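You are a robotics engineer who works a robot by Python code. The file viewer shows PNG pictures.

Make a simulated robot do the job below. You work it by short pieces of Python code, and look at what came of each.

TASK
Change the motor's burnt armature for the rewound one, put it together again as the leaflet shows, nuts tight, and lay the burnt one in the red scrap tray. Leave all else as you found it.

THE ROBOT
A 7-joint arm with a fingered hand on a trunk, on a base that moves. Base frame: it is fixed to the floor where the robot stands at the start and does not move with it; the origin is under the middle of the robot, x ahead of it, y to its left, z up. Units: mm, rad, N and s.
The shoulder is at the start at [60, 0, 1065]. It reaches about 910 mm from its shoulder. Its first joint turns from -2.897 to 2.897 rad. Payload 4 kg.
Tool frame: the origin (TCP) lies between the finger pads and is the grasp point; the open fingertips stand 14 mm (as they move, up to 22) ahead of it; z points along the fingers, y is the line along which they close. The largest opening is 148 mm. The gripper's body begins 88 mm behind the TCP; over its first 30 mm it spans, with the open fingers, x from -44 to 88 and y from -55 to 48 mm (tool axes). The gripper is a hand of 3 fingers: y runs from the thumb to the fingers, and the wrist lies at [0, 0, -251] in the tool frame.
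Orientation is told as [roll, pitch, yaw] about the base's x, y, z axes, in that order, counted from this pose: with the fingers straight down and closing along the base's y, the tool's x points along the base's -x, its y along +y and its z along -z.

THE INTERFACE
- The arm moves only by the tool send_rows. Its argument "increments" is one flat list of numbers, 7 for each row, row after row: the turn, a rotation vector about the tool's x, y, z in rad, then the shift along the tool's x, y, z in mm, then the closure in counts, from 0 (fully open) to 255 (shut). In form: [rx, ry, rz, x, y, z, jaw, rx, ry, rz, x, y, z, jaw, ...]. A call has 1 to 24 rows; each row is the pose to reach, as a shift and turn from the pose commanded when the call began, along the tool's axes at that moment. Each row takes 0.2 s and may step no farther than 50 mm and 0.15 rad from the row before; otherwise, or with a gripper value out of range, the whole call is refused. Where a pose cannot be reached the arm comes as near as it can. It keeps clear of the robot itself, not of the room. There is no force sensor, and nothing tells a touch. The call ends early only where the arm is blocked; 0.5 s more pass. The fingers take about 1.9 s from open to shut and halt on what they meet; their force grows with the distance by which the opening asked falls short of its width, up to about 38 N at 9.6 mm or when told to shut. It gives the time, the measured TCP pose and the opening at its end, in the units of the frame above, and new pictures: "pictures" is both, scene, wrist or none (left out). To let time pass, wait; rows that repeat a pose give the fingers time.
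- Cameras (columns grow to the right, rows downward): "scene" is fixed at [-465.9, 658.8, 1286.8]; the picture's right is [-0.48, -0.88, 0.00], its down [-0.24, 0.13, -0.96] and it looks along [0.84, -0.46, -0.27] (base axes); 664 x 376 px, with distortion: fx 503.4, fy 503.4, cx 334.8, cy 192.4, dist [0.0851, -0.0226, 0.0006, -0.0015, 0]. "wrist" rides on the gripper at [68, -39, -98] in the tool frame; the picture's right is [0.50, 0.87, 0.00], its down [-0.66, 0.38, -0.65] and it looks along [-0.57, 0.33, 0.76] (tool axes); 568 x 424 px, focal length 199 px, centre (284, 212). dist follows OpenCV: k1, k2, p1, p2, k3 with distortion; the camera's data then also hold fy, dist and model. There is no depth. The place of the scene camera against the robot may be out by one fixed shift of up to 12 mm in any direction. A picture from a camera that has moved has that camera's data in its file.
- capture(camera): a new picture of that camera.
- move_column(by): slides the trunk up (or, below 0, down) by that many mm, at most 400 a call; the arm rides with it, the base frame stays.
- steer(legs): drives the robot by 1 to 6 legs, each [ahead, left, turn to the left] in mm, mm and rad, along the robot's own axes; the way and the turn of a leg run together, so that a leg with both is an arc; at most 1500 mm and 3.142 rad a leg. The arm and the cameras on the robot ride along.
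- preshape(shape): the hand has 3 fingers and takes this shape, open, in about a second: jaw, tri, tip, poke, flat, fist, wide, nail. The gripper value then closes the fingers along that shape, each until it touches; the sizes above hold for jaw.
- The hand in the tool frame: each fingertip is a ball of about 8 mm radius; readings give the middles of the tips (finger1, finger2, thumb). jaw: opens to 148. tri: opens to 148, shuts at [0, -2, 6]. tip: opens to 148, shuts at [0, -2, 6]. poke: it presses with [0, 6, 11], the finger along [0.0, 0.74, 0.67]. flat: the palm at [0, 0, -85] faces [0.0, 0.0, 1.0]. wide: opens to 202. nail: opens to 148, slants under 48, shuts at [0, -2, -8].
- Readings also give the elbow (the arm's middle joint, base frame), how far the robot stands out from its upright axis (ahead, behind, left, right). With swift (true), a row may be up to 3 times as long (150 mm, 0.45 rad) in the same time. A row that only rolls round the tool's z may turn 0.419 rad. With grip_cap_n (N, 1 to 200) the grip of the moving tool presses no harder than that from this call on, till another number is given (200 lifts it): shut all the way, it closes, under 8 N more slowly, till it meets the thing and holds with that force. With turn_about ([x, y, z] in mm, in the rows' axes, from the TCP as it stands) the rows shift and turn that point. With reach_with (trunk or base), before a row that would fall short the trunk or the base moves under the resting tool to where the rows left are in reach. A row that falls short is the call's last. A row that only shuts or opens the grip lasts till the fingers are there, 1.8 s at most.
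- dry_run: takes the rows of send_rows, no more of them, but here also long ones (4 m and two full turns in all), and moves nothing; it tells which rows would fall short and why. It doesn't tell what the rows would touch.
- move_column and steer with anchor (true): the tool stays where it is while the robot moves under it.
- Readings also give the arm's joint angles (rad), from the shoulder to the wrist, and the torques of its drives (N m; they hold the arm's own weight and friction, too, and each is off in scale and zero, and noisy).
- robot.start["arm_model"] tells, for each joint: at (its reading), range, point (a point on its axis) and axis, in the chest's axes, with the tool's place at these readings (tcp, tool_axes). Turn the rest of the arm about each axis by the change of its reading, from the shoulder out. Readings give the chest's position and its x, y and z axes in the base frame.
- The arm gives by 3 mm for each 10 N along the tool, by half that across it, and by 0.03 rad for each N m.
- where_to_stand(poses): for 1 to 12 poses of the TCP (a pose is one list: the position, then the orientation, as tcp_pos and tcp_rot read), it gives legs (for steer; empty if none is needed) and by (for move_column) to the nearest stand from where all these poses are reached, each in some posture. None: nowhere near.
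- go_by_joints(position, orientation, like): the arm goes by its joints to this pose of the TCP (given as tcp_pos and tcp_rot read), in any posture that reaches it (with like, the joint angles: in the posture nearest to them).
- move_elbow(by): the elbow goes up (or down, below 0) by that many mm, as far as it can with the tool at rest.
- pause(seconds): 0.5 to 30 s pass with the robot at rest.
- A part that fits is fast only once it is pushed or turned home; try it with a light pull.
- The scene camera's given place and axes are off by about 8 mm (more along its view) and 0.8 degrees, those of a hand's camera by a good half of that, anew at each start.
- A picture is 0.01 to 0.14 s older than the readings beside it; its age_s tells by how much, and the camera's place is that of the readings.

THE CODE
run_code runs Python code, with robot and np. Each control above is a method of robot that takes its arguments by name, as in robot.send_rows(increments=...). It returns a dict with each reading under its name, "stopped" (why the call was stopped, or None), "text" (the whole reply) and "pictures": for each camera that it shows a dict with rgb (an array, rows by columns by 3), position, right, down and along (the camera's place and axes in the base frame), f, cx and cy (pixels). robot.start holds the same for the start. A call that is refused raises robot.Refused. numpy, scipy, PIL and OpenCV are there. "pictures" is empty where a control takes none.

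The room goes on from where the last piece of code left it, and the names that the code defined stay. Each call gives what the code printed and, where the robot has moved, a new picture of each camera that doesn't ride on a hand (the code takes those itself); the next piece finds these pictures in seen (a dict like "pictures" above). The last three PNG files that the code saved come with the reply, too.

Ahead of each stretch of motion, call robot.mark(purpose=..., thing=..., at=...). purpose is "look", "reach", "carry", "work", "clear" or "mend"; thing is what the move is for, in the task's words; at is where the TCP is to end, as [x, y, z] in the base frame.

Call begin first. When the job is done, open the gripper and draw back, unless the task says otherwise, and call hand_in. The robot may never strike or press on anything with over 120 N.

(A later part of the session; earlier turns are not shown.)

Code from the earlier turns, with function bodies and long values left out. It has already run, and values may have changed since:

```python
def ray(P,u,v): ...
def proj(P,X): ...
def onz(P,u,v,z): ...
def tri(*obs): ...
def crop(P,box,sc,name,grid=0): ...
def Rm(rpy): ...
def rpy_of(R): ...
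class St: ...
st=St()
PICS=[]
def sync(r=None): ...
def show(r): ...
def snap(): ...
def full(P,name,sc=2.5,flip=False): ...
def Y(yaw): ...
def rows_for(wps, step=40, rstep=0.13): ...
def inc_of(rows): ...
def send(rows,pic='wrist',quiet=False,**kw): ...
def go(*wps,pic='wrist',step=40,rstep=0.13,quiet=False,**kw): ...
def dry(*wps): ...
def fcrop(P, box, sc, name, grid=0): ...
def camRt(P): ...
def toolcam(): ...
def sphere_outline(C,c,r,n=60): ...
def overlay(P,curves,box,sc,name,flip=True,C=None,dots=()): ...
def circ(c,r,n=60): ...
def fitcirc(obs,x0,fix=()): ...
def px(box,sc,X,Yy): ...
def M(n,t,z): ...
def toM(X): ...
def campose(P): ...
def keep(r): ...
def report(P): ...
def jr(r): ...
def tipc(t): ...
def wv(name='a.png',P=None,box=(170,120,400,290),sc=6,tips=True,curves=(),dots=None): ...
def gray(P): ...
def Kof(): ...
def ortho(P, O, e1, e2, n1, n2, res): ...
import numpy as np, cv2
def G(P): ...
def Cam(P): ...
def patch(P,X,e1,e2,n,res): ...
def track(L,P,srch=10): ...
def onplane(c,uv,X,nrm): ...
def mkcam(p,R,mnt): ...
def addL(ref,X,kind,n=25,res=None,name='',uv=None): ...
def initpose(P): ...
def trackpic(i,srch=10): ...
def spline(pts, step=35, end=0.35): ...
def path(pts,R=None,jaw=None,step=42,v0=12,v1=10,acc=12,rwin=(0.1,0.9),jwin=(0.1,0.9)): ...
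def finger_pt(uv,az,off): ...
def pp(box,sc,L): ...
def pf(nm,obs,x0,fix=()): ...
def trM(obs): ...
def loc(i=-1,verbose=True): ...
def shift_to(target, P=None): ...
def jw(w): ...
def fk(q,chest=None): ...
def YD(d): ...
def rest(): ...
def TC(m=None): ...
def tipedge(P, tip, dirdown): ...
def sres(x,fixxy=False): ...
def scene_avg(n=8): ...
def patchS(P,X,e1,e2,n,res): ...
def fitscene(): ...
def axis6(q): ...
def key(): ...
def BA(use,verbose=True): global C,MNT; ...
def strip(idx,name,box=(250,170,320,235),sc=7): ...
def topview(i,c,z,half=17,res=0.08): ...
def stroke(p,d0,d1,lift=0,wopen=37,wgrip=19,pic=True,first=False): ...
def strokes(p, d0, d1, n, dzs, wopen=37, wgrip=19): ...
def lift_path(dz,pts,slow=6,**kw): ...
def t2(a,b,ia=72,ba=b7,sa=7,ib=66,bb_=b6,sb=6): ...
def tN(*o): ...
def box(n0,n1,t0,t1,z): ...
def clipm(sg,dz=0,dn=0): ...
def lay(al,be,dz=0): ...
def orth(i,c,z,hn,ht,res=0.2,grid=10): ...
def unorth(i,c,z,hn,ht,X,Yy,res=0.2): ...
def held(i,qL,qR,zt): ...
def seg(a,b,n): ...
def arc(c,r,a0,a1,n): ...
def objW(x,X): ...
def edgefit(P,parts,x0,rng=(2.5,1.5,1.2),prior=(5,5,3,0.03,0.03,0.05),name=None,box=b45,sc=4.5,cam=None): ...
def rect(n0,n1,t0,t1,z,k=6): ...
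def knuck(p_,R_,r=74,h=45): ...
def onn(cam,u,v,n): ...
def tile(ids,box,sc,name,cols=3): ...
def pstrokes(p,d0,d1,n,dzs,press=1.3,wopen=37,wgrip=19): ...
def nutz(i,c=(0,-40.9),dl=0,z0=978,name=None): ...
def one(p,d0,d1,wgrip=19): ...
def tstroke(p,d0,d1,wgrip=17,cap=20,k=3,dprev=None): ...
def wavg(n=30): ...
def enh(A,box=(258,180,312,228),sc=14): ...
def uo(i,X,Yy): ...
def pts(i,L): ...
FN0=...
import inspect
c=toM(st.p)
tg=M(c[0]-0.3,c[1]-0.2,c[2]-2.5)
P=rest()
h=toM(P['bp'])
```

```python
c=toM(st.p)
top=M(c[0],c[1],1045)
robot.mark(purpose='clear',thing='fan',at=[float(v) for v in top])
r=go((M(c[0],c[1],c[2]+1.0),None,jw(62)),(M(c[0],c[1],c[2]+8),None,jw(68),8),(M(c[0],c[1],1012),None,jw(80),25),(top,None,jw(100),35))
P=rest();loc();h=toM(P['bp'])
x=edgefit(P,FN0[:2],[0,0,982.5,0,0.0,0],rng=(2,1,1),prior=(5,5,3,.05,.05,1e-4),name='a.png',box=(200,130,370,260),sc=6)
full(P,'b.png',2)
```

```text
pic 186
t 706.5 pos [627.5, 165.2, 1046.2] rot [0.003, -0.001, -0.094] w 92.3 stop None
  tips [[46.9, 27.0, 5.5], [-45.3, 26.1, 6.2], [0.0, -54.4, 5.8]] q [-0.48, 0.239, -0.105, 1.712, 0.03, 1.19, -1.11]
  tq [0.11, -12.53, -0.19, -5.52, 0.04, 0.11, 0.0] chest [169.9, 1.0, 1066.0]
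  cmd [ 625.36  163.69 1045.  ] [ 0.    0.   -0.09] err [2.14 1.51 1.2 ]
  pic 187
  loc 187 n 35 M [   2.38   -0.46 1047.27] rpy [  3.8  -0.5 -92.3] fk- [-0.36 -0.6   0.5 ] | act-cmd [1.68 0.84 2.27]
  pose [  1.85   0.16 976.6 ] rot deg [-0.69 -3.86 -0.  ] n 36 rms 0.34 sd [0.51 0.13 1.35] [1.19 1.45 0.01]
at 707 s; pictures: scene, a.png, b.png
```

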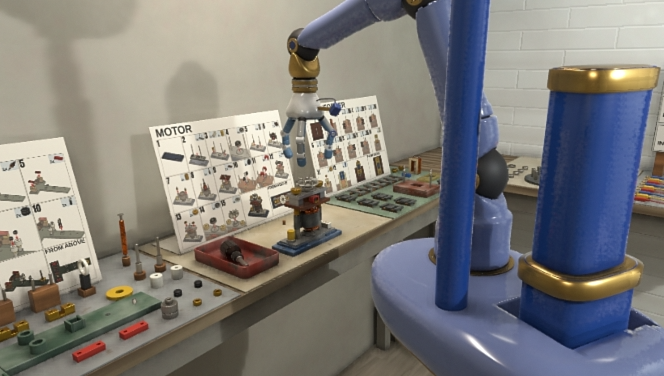

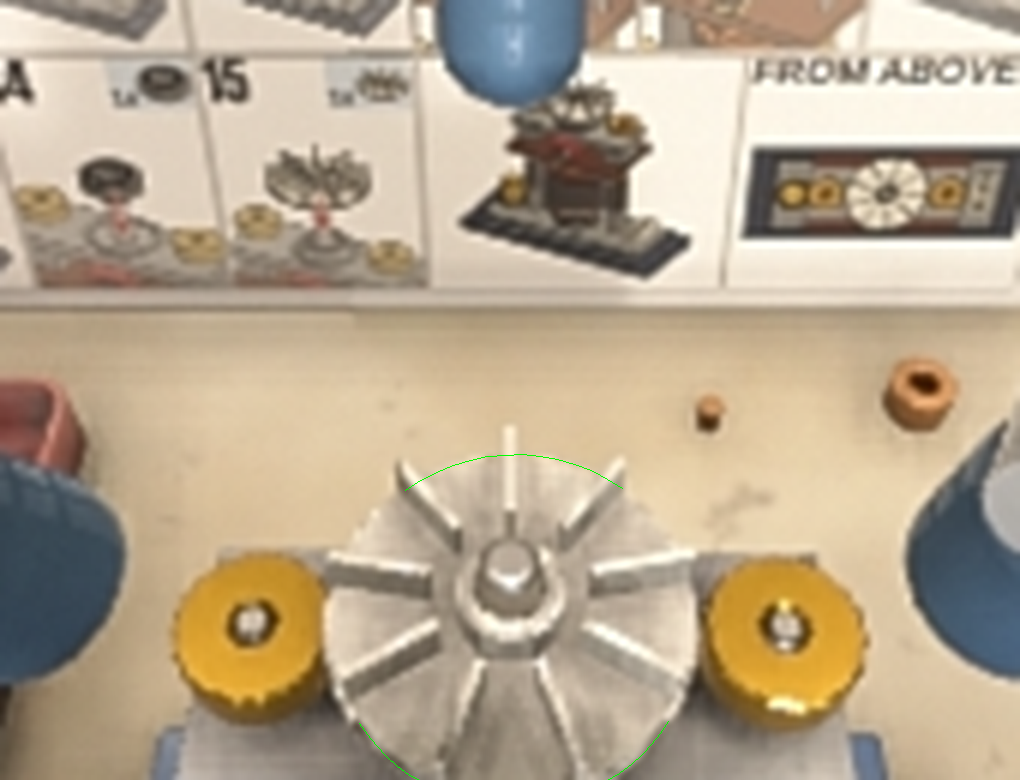

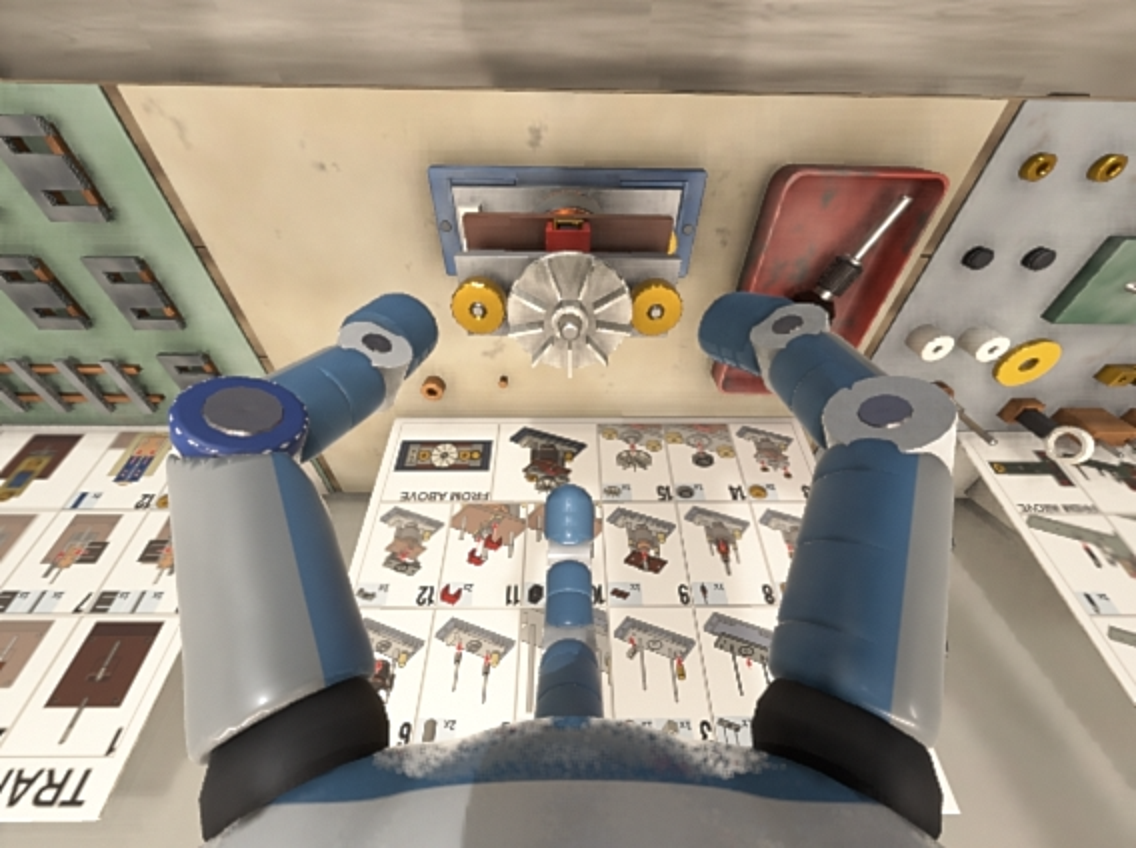

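```python
for i in range(0,8):
    Q=PICS[i]
    print(i, toM(Q['bp']) if 'bp' in Q else None)
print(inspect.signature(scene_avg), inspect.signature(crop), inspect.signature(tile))
S=scene_avg()
from PIL import Image
S0=robot.start['pictures']['scene']['rgb']
Sn=S['rgb'] if isinstance(S,dict) else S
box=(185,165,355,290)
a=Image.fromarray(np.asarray(S0).astype('uint8')).crop(box).resize((170*5,125*5),Image.LANCZOS)
b=Image.fromarray(np.asarray(Sn).clip(0,255).astype('uint8')).crop(box).resize((170*5,125*5),Image.LANCZOS)
im=Image.new('RGB',(850,1250));im.paste(a,(0,0));im.paste(b,(0,625));im.save('a.png')
a=Image.fromarray(np.asarray(S0).astype('uint8')).crop((0,90,460,376)).resize((460*2,286*2),Image.LANCZOS)
b=Image.fromarray(np.asarray(Sn).clip(0,255).astype('uint8')).crop((0,90,460,376)).resize((460*2,286*2),Image.LANCZOS)
im=Image.new('RGB',(920,1144));im.paste(a,(0,0));im.paste(b,(0,572));im.save('b.png')
```

```text
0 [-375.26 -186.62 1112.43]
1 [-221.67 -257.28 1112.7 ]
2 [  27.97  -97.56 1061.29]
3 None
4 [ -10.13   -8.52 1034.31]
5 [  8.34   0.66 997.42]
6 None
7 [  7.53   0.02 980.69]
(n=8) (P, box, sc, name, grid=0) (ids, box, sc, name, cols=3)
at 707 s; pictures: a.png, b.png
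```

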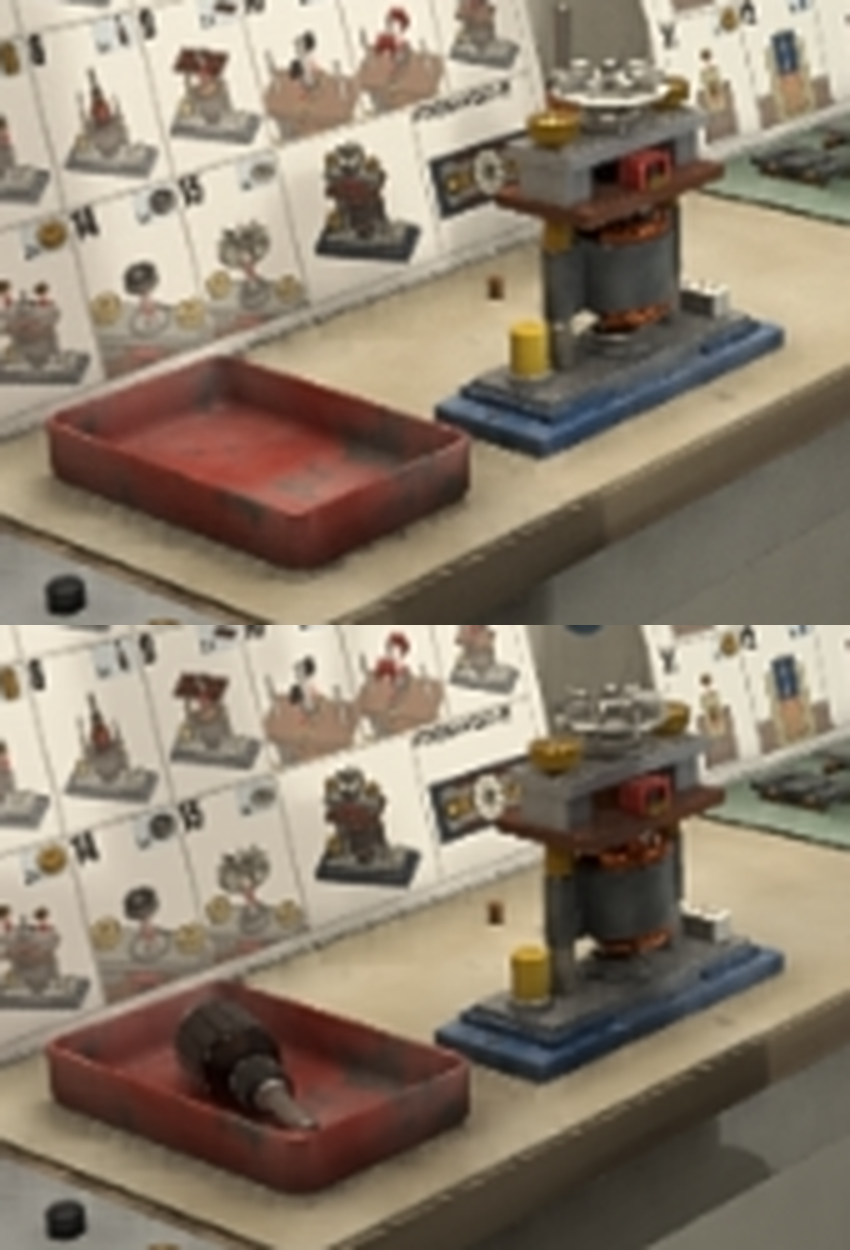

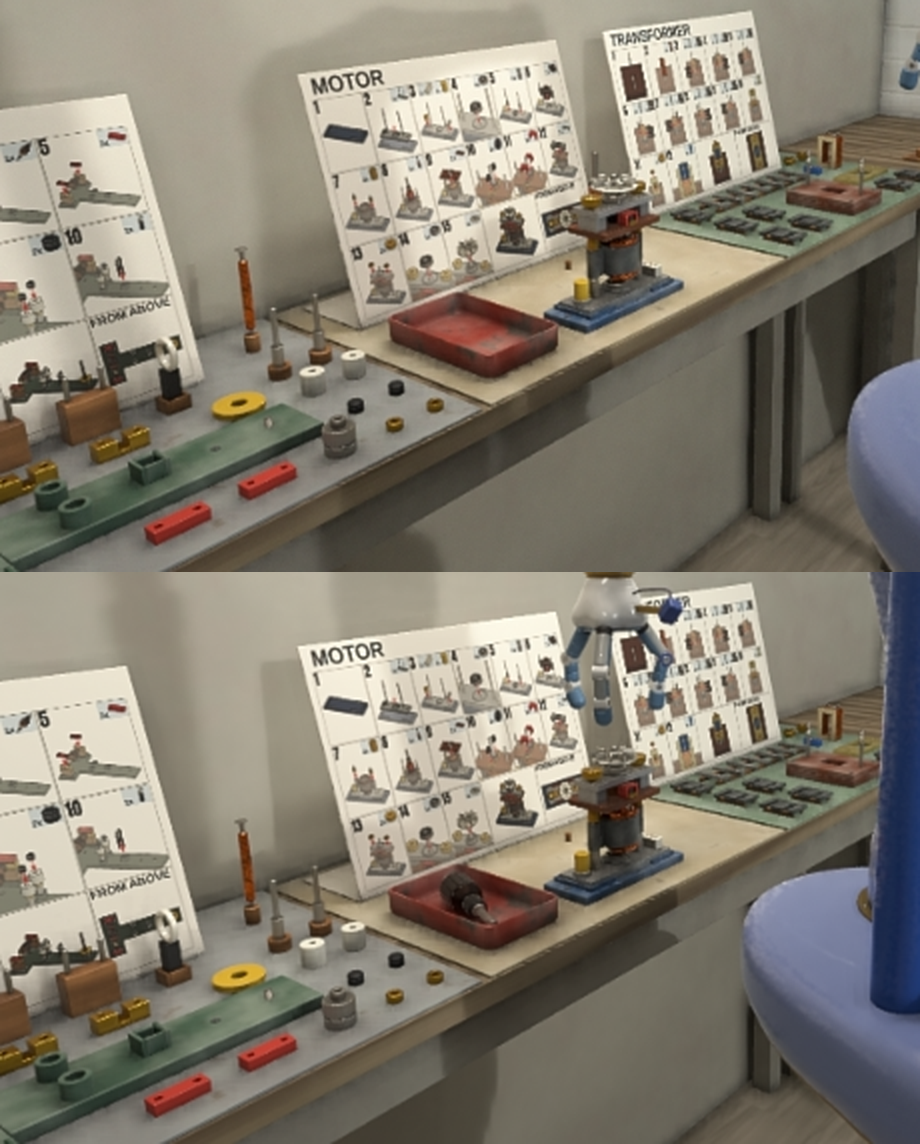

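```python
def cropM(P,cen,half,sc):
    u=proj(P['cam'],np.array([cen]))[0]
    im=Image.fromarray(P['rgb']).transform((int(2*half[0]*sc),int(2*half[1]*sc)),Image.EXTENT,(u[0]-half[0],u[1]-half[1],u[0]+half[0],u[1]+half[1]),Image.BICUBIC)
    return im
full(PICS[4],'a.png',2)
for i in (4,187):
    Q=PICS[i]
    x=edgefit(Q,FN0[:2],[0,0,982.5,0,0.0,0],rng=(2,1,1),prior=(1,1,3,.02,.02,1e-4))
tile([4,187],(190,170,380,330),4,'b.png',cols=2)
```

```text
pose [  0.03  -0.14 982.74] rot deg [-0.54  0.98  0.  ] n 38 rms 0.17 sd [0.4  0.11 0.78] [0.57 0.63 0.01]
  pose [  1.15   0.21 978.42] rot deg [-0.42 -2.08 -0.  ] n 35 rms 0.35 sd [0.51 0.13 1.31] [0.86 1.29 0.01]
at 707 s; pictures: a.png, b.png
```

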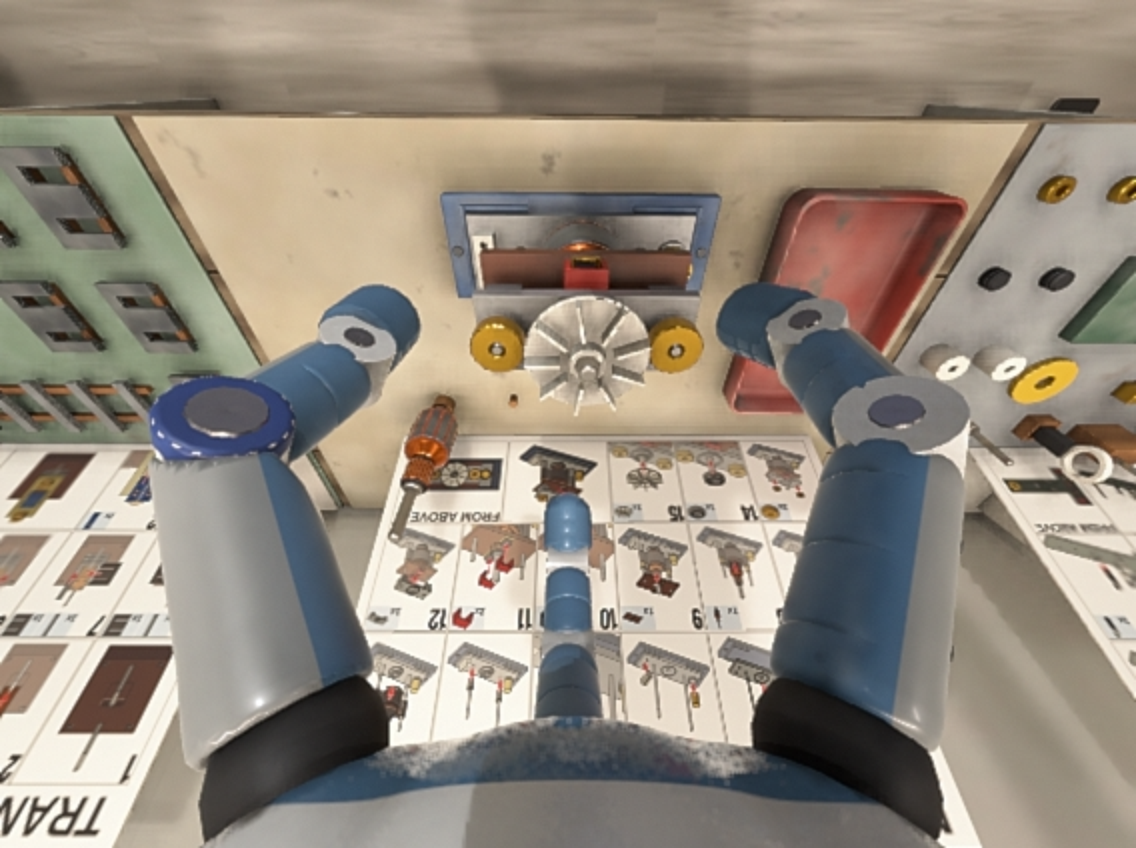

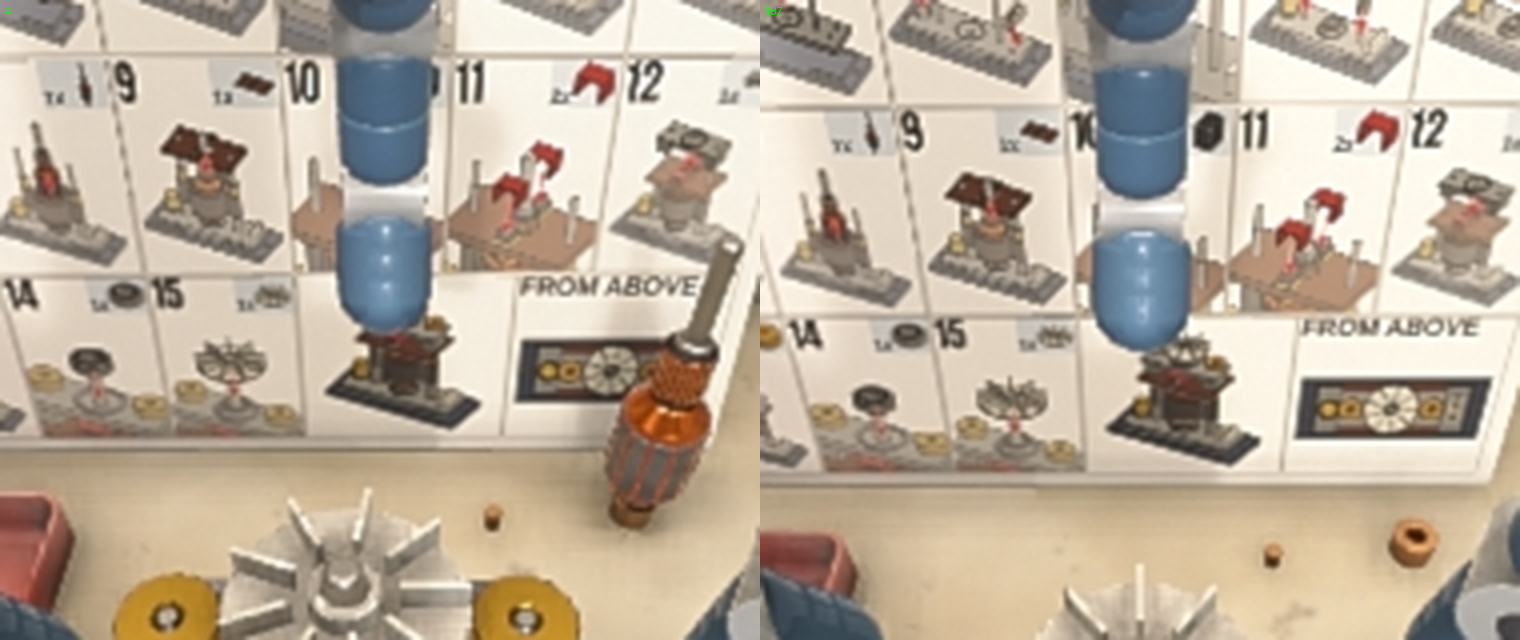

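```python
ims=[]
for i in (4,187):
    Q=PICS[i]
    u=proj(Q['cam'],np.array([M(0,0,982.8)]))[0]
    d=np.linalg.norm(np.array(Q['cam']['p'] if isinstance(Q['cam'],dict) and 'p' in Q['cam'] else Q['position'])-M(0,0,982.8))
    k=199/d
    print(i,u,d,k)
    hw=60*k;hh=42*k
    im=Image.fromarray(Q['rgb']).transform((1000,700),Image.EXTENT,(u[0]+.5-hw,u[1]+.5-hh,u[0]+.5+hw,u[1]+.5+hh),Image.BICUBIC)
    ims.append(im.rotate(180))
im=Image.new('RGB',(1000,1400));im.paste(ims[0],(0,0));im.paste(ims[1],(0,700));im.save('a.png')
box=(280,170,335,215)
a=Image.fromarray(np.asarray(S0).astype('uint8')).crop(box).resize((55*14,45*14),Image.BICUBIC)
b=Image.fromarray(np.asarray(Sn).clip(0,255).astype('uint8')).crop(box).resize((55*14,45*14),Image.BICUBIC)
im=Image.new('RGB',(1540,630));im.paste(a,(0,0));im.paste(b,(770,0));im.save('b.png')
for p in FN0: print(p[0].shape, p[0][:2].round(1), p[0][-1].round(1))
```

```text
4 [293.09 178.14] 172.93635756587238 1.1507123360349476
187 [283.69 158.44] 179.50056482183226 1.108631609028765
(14, 3) [[ 21.4 -17.9   0. ]
 [ 23.2 -15.5   0. ]] [21.4 17.9  0. ]
(26, 3) [[-16.   22.9  -1.8]
 [-17.7  21.6  -1.8]] [-16.  -22.9  -1.8]
(12, 3) [[ 4.  -6.9  6.6]
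 [ 5.2 -6.   6.6]] [4.  6.9 6.6]
(12, 3) [[-0.9  5.   6.6]
 [-2.1  4.6  6.6]] [-0.9 -5.   6.6]
at 707 s; pictures: a.png, b.png
```

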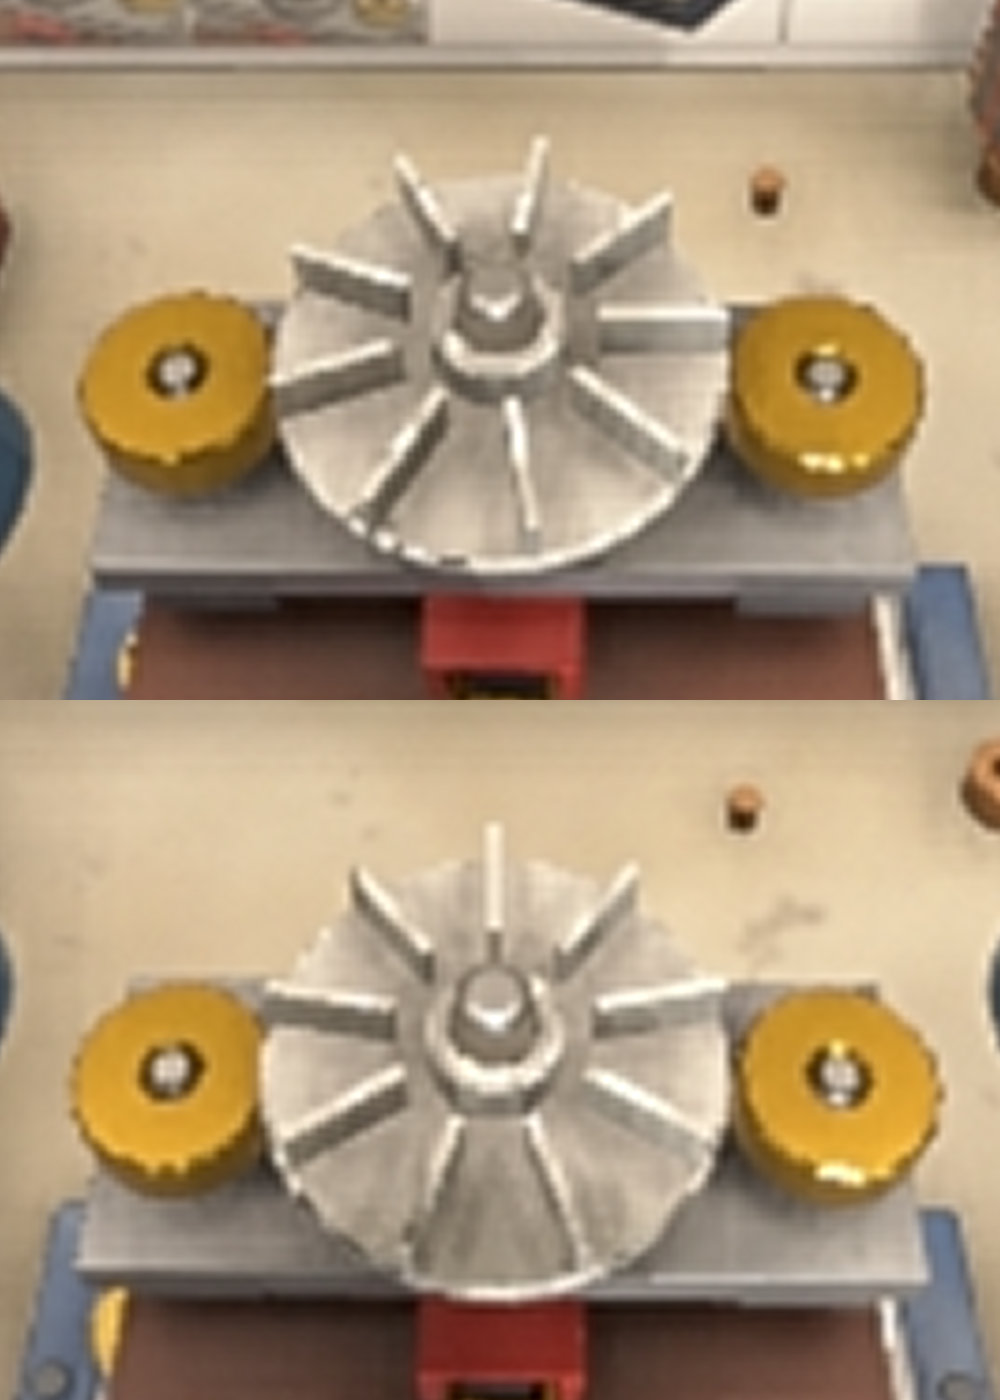

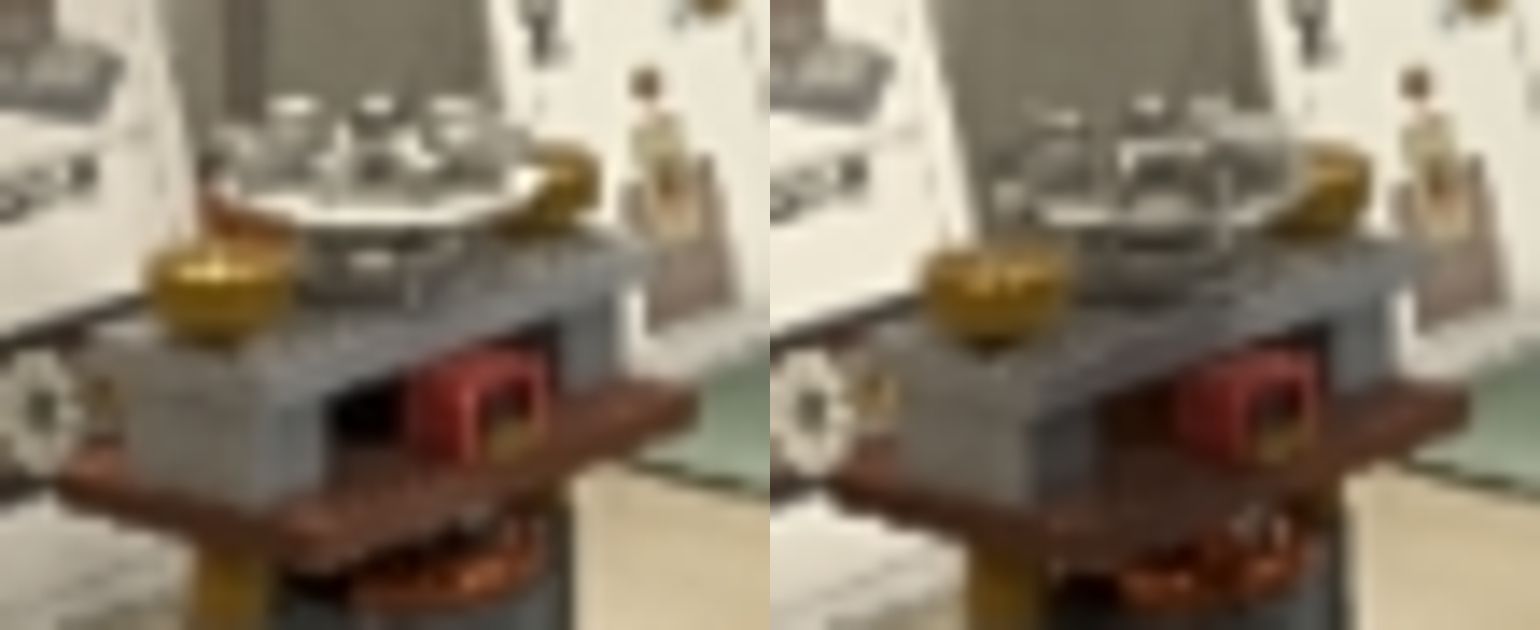

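```python
end=M(-140,0,1110)
robot.mark(purpose='clear',thing='motor',at=[float(v) for v in end])
r=go((M(-25,0,1075),None,jw(120)),(end,None,0))
P=rest();full(P,'a.png',2)
S=scene_avg();crop(S,(185,150,355,290),5,'b.png')
```

```text
pic 188
t 708.1 pos [498.3, 107.5, 1112.0] rot [0.003, -0.001, -0.094] w 147.8 stop None
  tips [[71.0, 41.6, 5.4], [-71.0, 41.6, 6.2], [-0.4, -82.3, 6.8]] q [-0.48, -0.213, -0.086, 2.016, -0.016, 1.335, -1.079]
  tq [-0.04, -4.79, 0.36, -5.99, -0.03, 0.05, 0.01] chest [170.0, 1.0, 1066.0]
  cmd [ 496.99  106.08 1110.  ] [ 0.    0.   -0.09] err [1.31 1.42 2.  ]
  pic 189
at 708 s; pictures: scene, a.png, b.png
```

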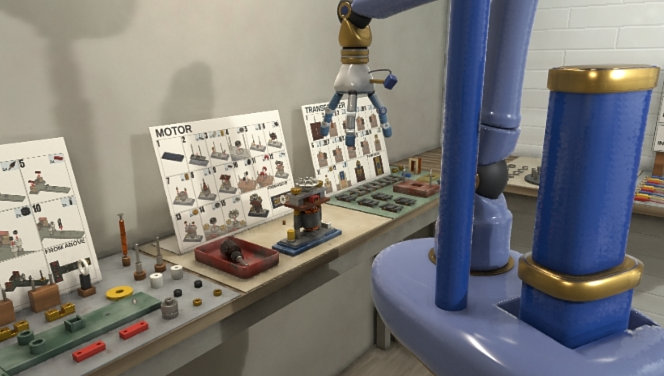

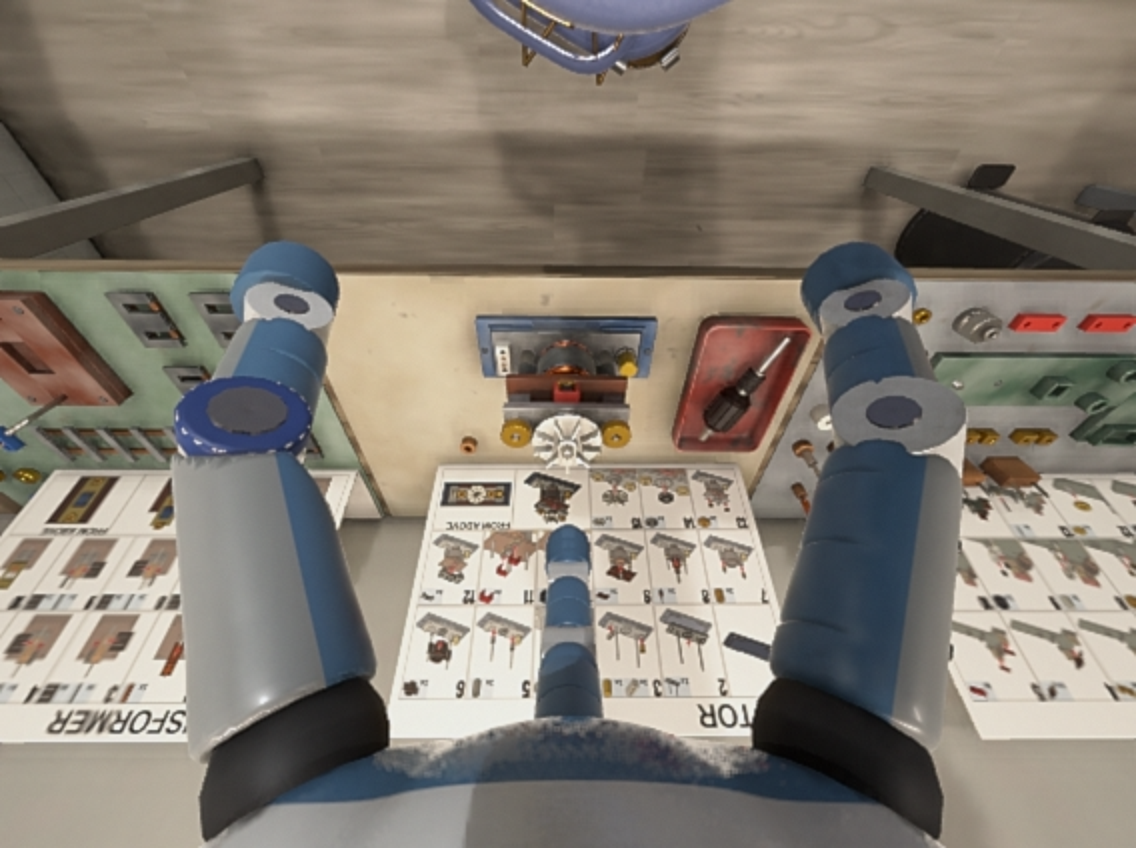

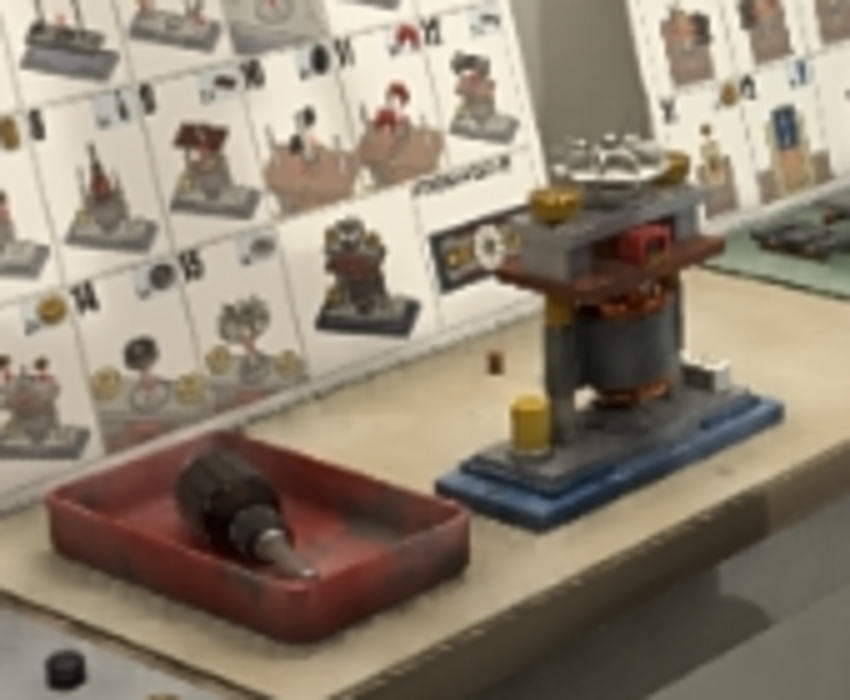

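Request:
hand_in()

```text
Handed in.
```

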